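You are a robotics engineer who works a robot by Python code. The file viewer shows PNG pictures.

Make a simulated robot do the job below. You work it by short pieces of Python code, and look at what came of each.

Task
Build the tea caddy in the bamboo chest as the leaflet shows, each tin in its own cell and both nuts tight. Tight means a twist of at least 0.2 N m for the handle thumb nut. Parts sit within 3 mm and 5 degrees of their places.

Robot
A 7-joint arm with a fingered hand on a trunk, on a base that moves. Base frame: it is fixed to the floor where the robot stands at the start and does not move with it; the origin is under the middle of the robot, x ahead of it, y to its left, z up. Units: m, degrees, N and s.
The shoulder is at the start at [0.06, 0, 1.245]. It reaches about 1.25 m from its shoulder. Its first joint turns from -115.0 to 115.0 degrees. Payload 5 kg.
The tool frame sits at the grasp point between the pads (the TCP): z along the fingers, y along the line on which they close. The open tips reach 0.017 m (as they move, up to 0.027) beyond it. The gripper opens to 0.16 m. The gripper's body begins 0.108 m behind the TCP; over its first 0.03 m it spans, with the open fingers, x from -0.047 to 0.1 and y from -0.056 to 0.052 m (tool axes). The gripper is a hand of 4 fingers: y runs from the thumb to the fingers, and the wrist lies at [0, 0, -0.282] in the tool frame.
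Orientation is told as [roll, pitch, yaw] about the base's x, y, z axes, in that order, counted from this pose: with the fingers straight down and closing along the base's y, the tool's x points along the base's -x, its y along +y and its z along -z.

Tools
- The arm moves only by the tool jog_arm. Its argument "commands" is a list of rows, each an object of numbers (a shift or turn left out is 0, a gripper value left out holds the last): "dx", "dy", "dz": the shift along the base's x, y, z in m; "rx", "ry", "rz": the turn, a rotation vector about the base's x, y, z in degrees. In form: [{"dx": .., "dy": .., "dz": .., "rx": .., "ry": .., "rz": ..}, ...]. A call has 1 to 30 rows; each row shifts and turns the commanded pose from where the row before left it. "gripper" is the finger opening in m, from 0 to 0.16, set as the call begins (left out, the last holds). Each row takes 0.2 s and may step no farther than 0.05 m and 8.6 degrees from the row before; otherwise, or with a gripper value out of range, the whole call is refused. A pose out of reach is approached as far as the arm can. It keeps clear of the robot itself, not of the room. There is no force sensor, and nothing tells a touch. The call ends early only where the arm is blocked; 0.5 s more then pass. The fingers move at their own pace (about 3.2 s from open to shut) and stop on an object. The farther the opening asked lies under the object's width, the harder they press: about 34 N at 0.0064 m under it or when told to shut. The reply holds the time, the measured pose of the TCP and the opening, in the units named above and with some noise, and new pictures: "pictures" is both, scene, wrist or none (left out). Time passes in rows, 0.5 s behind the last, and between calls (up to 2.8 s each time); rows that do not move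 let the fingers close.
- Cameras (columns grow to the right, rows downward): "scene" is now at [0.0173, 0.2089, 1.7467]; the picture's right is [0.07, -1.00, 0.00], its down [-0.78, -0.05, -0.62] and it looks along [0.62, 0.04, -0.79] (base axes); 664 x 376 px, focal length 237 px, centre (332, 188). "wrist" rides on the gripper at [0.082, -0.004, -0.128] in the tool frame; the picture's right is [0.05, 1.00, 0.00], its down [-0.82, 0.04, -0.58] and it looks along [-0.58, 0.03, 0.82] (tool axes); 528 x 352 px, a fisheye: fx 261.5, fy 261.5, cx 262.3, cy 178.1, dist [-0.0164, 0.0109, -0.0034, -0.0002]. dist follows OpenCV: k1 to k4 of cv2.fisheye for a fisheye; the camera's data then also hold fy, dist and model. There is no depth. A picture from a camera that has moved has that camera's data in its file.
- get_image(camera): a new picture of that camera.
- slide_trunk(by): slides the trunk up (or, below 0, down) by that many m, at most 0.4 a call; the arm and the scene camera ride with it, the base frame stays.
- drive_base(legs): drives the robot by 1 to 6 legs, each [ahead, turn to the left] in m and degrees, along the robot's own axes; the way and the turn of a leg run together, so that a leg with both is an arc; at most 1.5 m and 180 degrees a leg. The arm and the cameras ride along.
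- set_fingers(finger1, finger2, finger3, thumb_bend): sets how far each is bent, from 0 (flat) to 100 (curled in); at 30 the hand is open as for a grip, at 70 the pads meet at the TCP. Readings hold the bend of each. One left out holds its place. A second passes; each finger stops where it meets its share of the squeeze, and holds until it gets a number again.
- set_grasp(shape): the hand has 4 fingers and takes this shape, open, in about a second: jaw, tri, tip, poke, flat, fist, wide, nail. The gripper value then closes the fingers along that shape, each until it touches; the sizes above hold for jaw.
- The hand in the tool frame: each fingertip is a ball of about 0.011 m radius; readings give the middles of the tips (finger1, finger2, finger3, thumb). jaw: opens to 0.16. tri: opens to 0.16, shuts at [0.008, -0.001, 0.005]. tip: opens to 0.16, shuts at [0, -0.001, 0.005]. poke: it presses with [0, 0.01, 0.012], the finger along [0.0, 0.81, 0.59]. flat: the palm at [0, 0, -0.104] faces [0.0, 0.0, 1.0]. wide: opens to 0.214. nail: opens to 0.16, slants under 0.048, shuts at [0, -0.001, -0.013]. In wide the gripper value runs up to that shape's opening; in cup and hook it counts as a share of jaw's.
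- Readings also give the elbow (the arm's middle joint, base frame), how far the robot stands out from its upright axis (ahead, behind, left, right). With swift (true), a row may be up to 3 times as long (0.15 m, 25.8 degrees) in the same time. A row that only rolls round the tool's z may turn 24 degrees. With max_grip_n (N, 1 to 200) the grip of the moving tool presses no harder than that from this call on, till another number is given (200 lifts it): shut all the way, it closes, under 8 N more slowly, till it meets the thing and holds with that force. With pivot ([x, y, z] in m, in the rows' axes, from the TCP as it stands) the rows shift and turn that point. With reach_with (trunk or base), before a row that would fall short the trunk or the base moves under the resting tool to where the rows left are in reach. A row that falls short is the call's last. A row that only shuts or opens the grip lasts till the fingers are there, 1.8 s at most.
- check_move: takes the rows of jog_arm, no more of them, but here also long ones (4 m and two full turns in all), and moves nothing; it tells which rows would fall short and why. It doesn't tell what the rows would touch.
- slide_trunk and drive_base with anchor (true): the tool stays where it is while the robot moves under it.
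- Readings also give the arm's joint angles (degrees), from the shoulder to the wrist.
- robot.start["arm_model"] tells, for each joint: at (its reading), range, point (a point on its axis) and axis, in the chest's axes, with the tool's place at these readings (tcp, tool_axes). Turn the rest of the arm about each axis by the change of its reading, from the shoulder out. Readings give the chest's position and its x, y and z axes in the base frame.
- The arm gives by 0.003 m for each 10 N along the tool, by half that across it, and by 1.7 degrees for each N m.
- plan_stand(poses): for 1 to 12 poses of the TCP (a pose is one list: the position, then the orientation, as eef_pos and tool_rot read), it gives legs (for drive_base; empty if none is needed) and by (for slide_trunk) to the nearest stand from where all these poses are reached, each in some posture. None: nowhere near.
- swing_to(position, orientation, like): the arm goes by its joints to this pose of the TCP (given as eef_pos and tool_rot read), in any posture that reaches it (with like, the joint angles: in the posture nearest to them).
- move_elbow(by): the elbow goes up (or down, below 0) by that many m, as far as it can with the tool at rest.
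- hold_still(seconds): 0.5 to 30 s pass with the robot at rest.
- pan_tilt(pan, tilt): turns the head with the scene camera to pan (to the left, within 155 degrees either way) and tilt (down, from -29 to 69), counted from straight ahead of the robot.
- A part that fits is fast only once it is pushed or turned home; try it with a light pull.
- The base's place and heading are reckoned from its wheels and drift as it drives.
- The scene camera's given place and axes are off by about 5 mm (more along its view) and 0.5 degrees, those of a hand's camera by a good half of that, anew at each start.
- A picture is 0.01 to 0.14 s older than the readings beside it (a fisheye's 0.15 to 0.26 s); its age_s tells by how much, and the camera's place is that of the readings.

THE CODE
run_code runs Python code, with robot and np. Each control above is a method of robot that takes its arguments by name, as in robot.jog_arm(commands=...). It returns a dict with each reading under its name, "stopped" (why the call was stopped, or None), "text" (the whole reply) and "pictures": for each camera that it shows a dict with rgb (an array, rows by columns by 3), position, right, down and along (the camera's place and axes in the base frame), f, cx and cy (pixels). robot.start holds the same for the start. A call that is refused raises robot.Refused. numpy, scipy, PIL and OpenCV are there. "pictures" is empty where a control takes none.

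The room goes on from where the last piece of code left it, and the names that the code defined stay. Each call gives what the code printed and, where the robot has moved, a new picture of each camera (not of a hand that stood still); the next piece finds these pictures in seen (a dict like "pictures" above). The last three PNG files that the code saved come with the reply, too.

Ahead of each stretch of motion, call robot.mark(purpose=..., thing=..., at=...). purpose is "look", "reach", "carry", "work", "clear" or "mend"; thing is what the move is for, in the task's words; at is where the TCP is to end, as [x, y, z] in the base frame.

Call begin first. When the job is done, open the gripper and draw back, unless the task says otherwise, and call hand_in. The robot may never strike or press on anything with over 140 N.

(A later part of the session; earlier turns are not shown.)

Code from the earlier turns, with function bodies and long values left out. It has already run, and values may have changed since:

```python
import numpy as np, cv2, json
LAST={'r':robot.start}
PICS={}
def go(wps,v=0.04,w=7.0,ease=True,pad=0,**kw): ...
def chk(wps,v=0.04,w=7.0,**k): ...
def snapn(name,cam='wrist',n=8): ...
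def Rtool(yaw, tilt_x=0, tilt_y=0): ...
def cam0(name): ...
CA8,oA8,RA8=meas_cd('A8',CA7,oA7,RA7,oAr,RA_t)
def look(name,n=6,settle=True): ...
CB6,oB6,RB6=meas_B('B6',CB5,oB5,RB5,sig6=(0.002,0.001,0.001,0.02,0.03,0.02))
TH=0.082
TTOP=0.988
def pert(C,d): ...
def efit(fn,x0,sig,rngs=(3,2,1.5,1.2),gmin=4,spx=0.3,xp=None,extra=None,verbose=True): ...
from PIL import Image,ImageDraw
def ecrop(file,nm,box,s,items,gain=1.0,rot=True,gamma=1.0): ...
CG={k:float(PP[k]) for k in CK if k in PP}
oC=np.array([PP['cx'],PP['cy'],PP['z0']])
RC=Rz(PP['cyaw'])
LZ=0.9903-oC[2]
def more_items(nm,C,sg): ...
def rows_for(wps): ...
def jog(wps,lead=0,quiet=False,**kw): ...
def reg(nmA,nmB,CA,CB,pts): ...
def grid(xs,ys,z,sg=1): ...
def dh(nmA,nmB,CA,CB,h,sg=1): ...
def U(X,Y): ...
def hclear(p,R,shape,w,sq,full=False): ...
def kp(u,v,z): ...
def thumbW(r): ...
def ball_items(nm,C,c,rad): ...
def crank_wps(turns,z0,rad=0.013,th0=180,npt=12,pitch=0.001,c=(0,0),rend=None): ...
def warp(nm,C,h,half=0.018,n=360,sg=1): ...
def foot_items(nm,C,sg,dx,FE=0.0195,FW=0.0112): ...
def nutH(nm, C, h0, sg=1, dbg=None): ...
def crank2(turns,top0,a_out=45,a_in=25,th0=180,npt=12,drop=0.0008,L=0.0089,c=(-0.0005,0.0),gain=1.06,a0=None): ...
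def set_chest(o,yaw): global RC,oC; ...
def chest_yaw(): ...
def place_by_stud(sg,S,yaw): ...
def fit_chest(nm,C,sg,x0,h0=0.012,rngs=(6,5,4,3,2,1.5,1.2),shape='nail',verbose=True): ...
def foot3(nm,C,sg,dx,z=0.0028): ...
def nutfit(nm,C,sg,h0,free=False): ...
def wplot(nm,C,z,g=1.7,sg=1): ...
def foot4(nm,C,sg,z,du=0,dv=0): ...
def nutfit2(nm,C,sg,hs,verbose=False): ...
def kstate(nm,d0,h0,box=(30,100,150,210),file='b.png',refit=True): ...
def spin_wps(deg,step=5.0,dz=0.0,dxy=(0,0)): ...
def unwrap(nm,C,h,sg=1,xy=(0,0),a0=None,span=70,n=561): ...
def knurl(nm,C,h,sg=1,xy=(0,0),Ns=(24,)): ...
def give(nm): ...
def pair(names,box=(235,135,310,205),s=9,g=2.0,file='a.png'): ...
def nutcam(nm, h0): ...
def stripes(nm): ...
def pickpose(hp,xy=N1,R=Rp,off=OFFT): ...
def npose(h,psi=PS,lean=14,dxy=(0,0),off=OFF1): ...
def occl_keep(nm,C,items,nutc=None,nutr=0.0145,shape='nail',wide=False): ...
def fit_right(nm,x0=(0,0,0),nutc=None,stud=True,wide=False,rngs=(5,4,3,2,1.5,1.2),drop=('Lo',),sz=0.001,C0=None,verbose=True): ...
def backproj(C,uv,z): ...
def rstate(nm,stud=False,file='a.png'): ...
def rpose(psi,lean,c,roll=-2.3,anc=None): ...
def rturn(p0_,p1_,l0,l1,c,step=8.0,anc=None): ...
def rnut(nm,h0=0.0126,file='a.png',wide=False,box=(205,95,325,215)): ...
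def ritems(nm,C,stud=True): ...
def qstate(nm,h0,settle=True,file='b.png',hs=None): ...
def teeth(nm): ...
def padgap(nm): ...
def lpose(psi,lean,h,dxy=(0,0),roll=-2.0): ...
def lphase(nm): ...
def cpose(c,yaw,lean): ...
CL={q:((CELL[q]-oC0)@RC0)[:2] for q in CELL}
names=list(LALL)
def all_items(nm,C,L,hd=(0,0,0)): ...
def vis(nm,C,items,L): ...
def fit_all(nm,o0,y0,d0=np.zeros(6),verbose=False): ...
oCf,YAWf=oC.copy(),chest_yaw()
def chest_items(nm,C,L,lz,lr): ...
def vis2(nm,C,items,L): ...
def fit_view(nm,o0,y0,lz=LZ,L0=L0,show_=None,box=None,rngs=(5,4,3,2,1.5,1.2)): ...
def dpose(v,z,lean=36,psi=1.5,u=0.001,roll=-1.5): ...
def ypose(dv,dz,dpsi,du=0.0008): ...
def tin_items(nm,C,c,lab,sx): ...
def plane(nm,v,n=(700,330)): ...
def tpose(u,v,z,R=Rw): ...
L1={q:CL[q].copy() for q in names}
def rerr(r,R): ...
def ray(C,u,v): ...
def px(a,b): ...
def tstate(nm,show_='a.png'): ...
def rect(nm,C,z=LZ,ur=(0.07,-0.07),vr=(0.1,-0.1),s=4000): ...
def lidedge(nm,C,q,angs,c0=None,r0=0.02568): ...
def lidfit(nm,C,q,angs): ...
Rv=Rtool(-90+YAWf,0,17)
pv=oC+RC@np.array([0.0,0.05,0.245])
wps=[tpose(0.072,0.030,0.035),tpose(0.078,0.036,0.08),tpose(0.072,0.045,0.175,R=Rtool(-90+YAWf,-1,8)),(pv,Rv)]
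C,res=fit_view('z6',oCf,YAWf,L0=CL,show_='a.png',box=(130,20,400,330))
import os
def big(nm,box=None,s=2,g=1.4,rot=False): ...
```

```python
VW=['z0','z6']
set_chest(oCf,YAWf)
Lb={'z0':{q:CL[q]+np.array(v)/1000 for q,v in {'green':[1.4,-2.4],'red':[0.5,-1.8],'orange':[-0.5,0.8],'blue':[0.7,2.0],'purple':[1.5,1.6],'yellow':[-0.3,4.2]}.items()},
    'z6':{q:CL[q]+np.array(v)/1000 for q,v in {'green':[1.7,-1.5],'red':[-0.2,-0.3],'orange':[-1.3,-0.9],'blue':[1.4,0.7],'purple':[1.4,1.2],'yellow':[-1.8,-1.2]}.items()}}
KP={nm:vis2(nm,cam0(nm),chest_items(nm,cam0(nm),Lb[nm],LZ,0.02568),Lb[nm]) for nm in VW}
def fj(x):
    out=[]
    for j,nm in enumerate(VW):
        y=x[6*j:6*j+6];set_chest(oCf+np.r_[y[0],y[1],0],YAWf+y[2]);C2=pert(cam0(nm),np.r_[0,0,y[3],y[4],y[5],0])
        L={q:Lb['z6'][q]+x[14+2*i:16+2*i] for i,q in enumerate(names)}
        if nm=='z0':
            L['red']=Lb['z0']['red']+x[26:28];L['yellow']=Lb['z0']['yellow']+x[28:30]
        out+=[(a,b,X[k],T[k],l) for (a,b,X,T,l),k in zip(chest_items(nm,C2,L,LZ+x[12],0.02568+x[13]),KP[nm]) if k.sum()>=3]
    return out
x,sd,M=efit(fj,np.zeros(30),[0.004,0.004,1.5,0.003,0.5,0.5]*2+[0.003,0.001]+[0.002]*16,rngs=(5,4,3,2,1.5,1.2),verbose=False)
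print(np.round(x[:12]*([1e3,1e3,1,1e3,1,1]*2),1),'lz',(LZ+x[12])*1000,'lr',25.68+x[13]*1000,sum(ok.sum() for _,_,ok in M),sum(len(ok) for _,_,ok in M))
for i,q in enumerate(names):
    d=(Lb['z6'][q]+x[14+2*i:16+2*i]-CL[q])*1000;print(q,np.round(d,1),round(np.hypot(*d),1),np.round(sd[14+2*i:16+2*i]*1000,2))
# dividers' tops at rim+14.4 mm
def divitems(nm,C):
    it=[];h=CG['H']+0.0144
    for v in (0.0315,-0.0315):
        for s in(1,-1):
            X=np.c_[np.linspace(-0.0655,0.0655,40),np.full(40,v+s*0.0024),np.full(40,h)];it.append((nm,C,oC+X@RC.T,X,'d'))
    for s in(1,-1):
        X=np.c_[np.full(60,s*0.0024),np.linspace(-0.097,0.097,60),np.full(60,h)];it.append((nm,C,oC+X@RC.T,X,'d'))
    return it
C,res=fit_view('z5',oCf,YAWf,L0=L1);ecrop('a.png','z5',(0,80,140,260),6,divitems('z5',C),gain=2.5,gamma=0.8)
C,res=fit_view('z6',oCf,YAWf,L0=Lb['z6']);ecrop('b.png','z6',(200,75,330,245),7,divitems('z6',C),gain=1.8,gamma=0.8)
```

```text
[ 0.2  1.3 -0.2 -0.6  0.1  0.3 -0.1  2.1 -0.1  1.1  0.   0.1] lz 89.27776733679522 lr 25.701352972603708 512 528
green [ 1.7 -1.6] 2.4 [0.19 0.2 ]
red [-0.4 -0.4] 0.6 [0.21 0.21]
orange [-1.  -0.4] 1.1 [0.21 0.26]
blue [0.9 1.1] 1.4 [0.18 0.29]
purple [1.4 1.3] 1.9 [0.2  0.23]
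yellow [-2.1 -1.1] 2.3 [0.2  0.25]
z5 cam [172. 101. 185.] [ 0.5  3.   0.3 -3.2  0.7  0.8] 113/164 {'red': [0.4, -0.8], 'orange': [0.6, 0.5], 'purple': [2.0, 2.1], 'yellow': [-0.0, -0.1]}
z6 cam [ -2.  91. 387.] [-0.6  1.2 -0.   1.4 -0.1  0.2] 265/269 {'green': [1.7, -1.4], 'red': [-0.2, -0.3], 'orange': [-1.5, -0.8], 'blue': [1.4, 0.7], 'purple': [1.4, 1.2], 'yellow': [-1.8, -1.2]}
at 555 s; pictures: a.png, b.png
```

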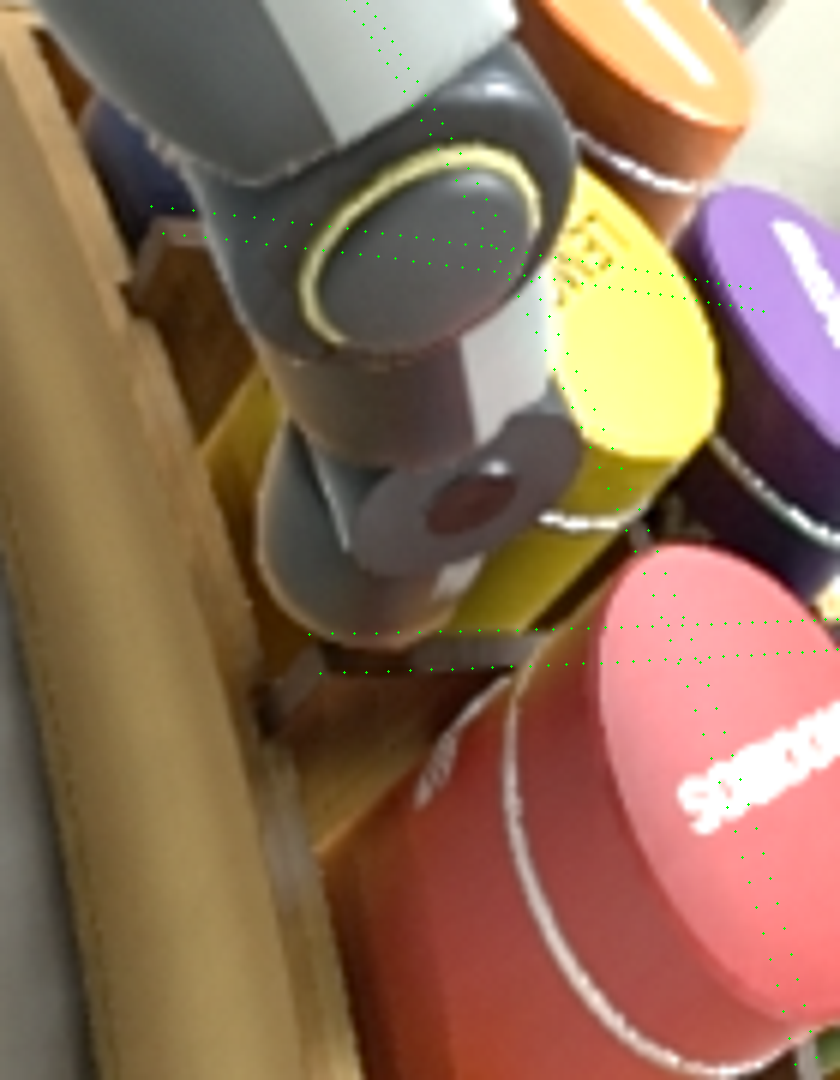

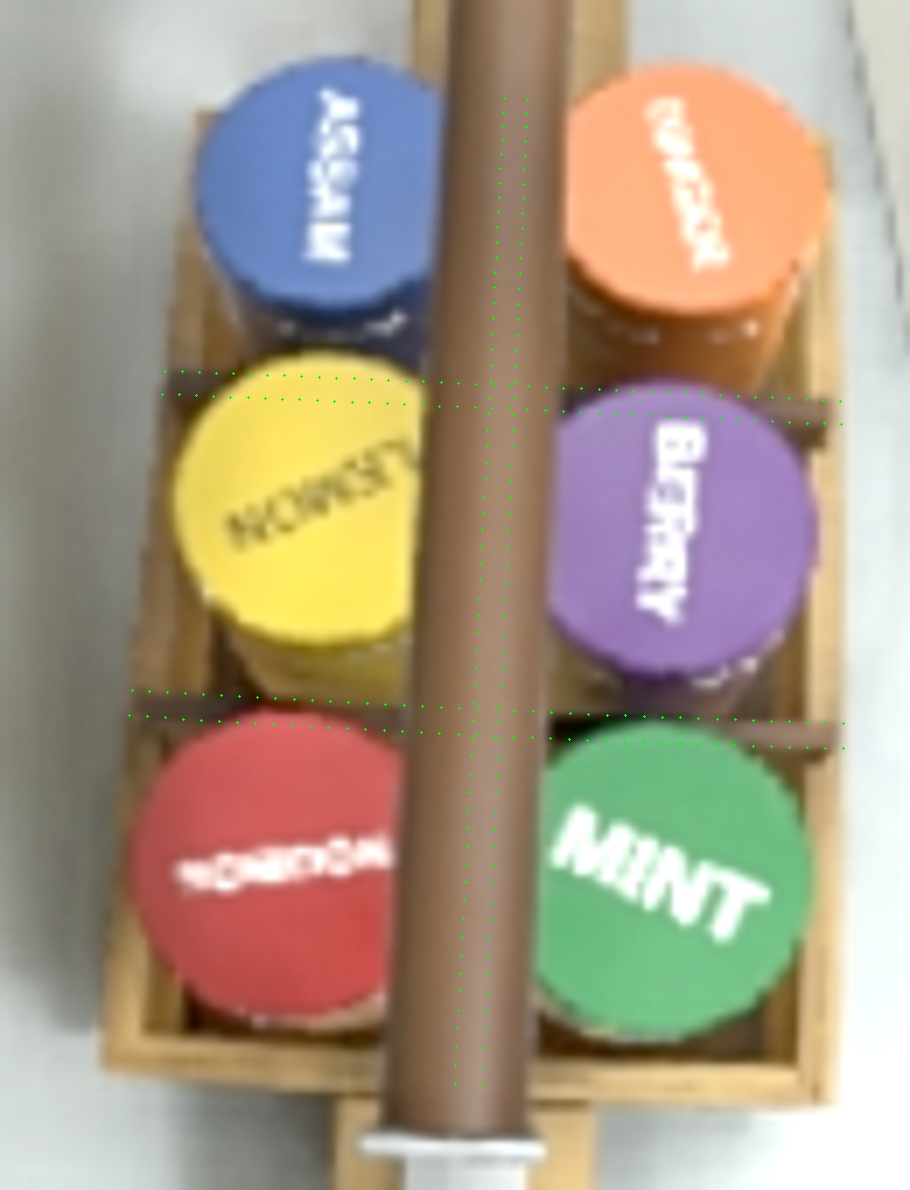

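```python
pe_=np.array([0.60,0.22,1.25]);Re_=Rtool(-94,0,8)
wps=[(pe_,Re_)]
chk(wps,v=0.03,w=6)
robot.mark(purpose='clear',thing='tea caddy',at=[float(x) for x in pe_])
r=go(wps,v=0.03,w=6,gripper=0.16)
look('z7',n=12);print(LAST['r']['text'])
C,res=fit_view('z7',oCf,YAWf,L0=Lb['z6'],show_='a.png',box=(230,70,430,280))
P=snapn('zs',cam='scene',n=10)
Image.fromarray(np.clip(P['rgb']*1.2,0,255).astype(np.uint8)).resize((1328,752),Image.BICUBIC).save('b.png')
Image.fromarray(np.clip(np.asarray(PICS['S0']['rgb'],float)*1.2,0,255).astype(np.uint8)).resize((1328,752),Image.BICUBIC).save('c.png')
```

```text
5 every row is in reach
fingertips at the last pose, as now bent (base frame): [[0.664, 0.249, 1.246], [0.662, 0.22, 1.242], [0.66, 0.19, 1.238], [0.482, 0.229, 1.264]]
t 557.2 pos [0.6008, 0.2213, 1.2481] rot [0.0, 8.0, -93.9] w 0.1595 | err mm [ 0.8  1.3 -1.9] | q [30.5, 21.0, 60.5, 108.3, -13.6, 57.3, 38.6] | stopped None
time: 557.7
eef_pos: [0.6006, 0.2215, 1.2482]
tool_rot: [0.0, 8.1, -93.9]
width: 0.1595
shape: wide
bend: [30.0, 30.0, 30.0, 30.0]
fingertips: [[0.0301, 0.0912, 0.0057], [0.0005, 0.0907, 0.0061], [-0.03, 0.0917, 0.0065], [0.0002, -0.0947, 0.0044]]
joint angles: [30.6, 21.1, 60.5, 108.3, -13.6, 57.3, 38.5]
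elbow: [0.2526, -0.0718, 1.7018]
trunk travel left (down, up): [-0.6, 0.39]
robot x, y, heading: [0.0024, -0.0001, -0.3]
stands out: [0.706, 0.31, 0.35, 0.35]
chest position: [-0.0, 0.0005, 1.2462]
chest axes: [[1.0, 0.0, 0.0], [0.0, 1.0, -0.0001], [0.0, 0.0001, 1.0]]
head pan, tilt: [3.8, 51.9]
z7 cam [-116.  286.  481.] [-3.4 -0.2  0.1 -1.2 -0.4  0.4] 272/300 {'green': [2.4, -1.3], 'red': [-0.0, -1.0], 'orange': [-0.2, 0.4], 'purple': [2.0, 2.0], 'yellow': [-2.0, -0.1]}
at 558 s; pictures: scene, wrist, a.png, b.png, c.png
```

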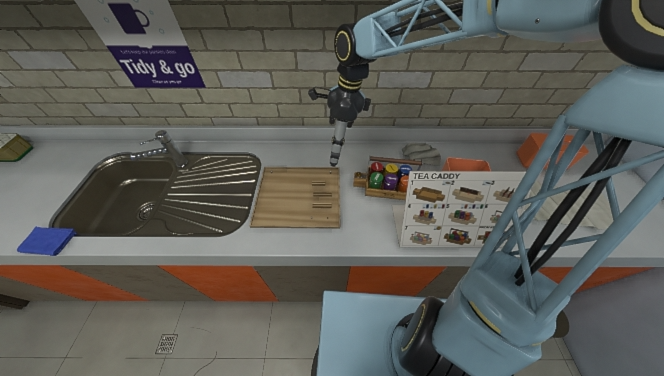

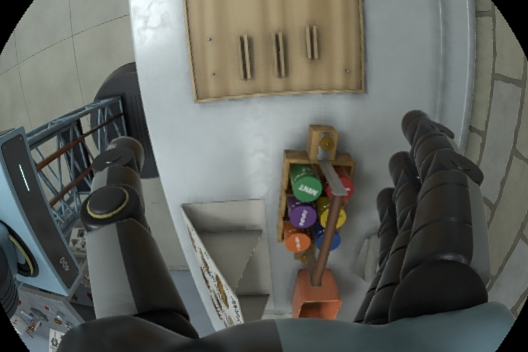

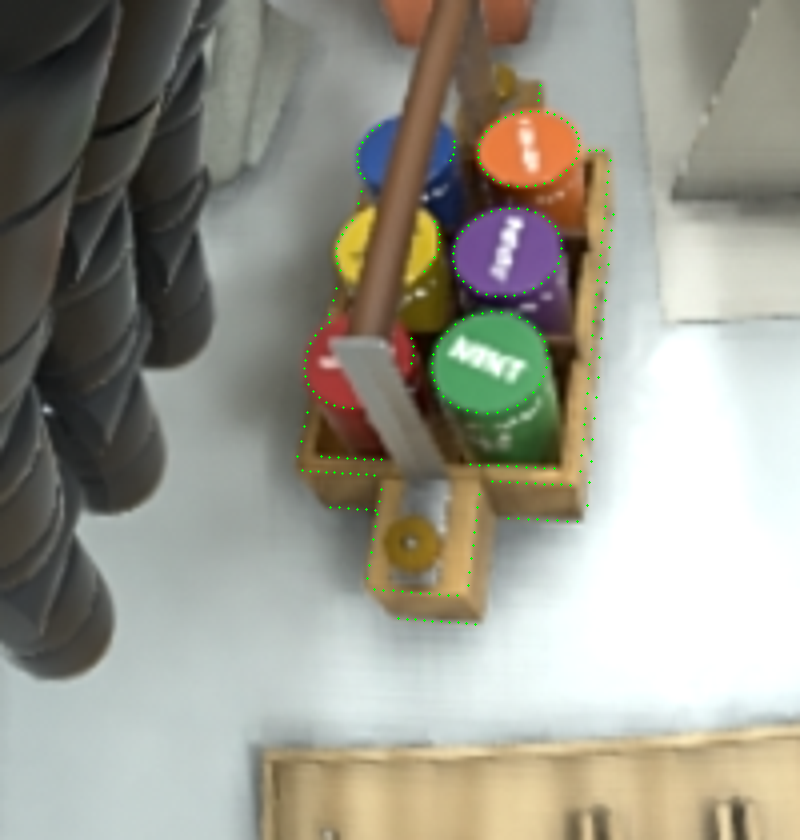

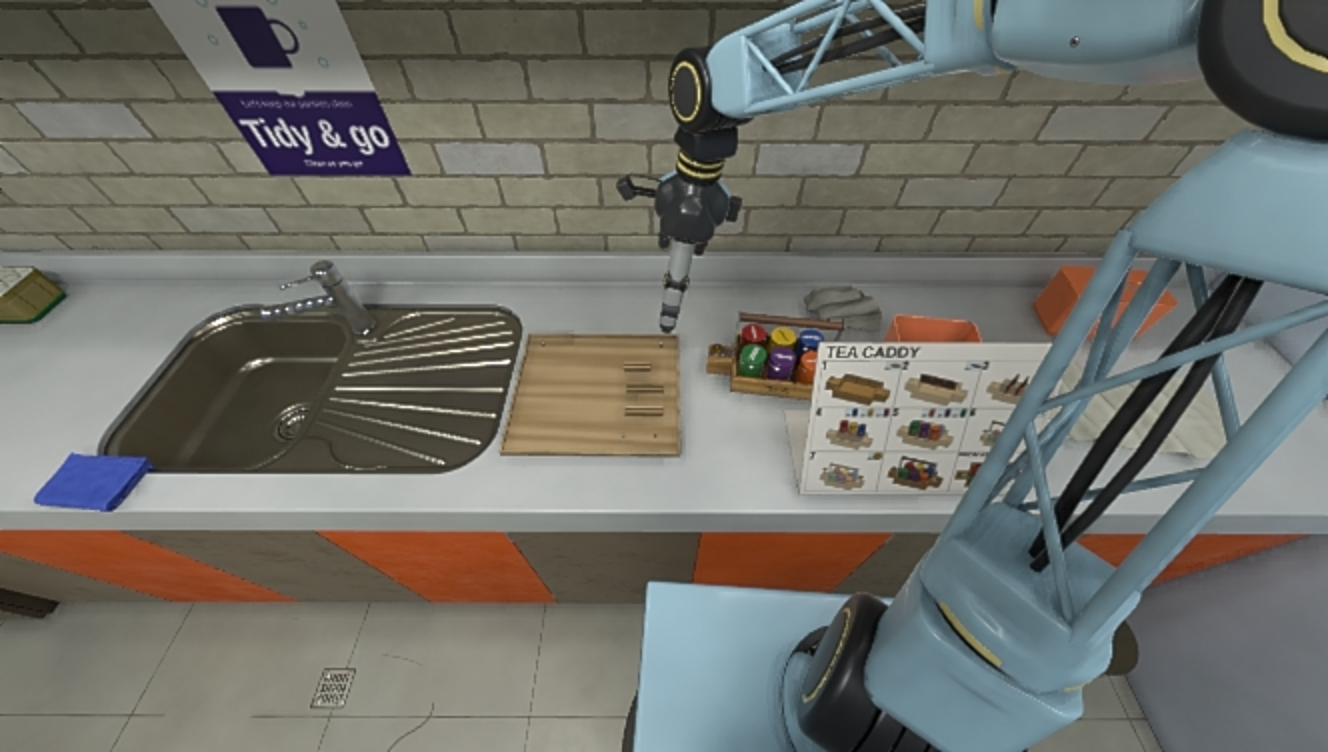

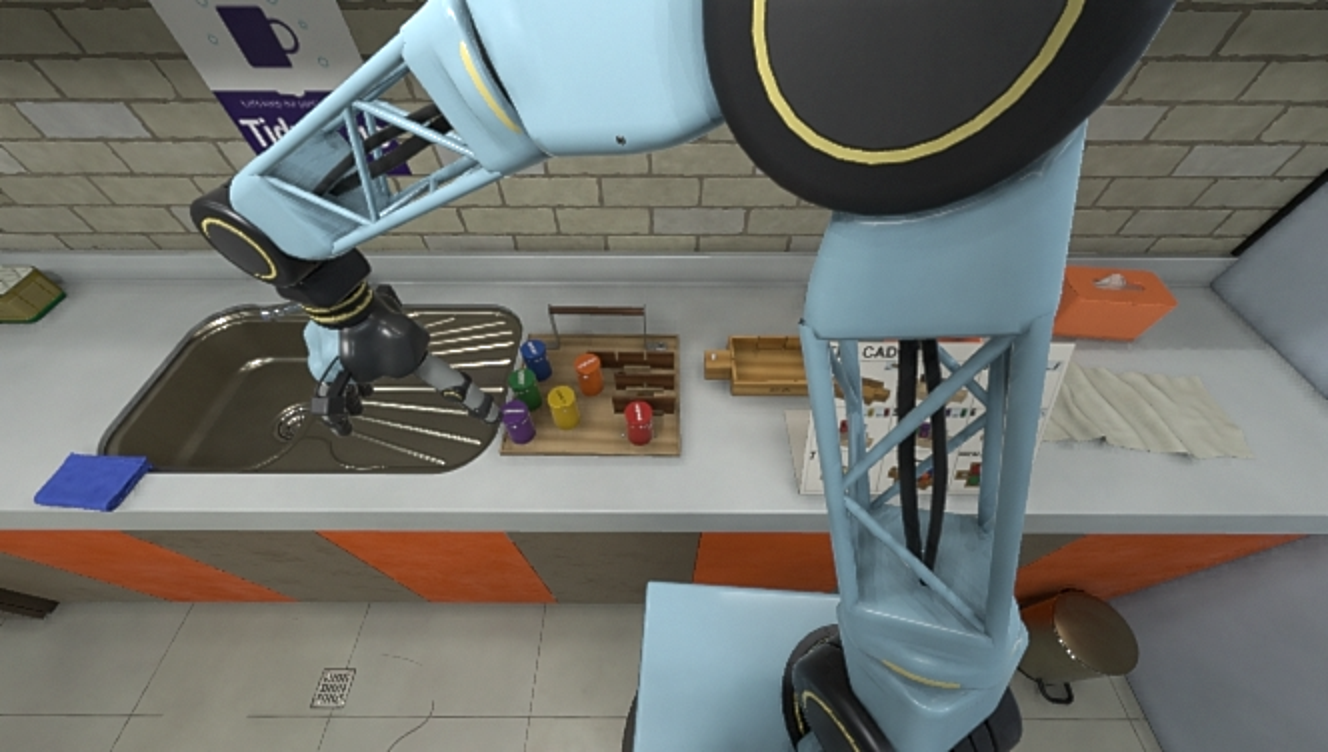

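```python
VW=['z0','z6','z7'];Lb['z7']=Lb['z6']
set_chest(oCf,YAWf);KP['z7']=vis2('z7',cam0('z7'),chest_items('z7',cam0('z7'),Lb['z6'],LZ,0.02568),Lb['z6'])
def fj(x):
    out=[]
    for j,nm in enumerate(VW):
        y=x[6*j:6*j+6];set_chest(oCf+np.r_[y[0],y[1],0],YAWf+y[2]);C2=pert(cam0(nm),np.r_[0,0,y[3],y[4],y[5],0])
        L={q:Lb['z6'][q]+x[20+2*i:22+2*i] for i,q in enumerate(names)}
        if nm=='z0':
            L['red']=Lb['z0']['red']+x[32:34];L['yellow']=Lb['z0']['yellow']+x[34:36]
        out+=[(a,b,X[k],T[k],l) for (a,b,X,T,l),k in zip(chest_items(nm,C2,L,LZ+x[18],0.02568+x[19]),KP[nm]) if k.sum()>=3]
    return out
x,sd,M=efit(fj,np.zeros(36),[0.004,0.004,1.5,0.003,0.5,0.5]*3+[0.003,0.001]+[0.002]*16,rngs=(5,4,3,2,1.5,1.2),verbose=False)
print('lz',(LZ+x[18])*1000,sum(ok.sum() for _,_,ok in M),sum(len(ok) for _,_,ok in M))
for i,q in enumerate(names):
    d=(Lb['z6'][q]+x[20+2*i:22+2*i]-CL[q])*1000;print(q,np.round(d,1),round(np.hypot(*d),1),np.round(sd[20+2*i:22+2*i]*1000,2))
```

```text
lz 89.46871274046826 783 828
green [ 2.  -1.4] 2.4 [0.15 0.17]
red [-0.4 -0.3] 0.5 [0.16 0.19]
orange [-0.7 -0. ] 0.7 [0.17 0.22]
blue [0.9 1.6] 1.8 [0.15 0.25]
purple [1.7 1.7] 2.4 [0.15 0.19]
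yellow [-2.  -0.8] 2.2 [0.15 0.21]
at 558 s; pictures: none, as the robot has not moved
```

Request:
hand_in()

```text
Handed in.
```

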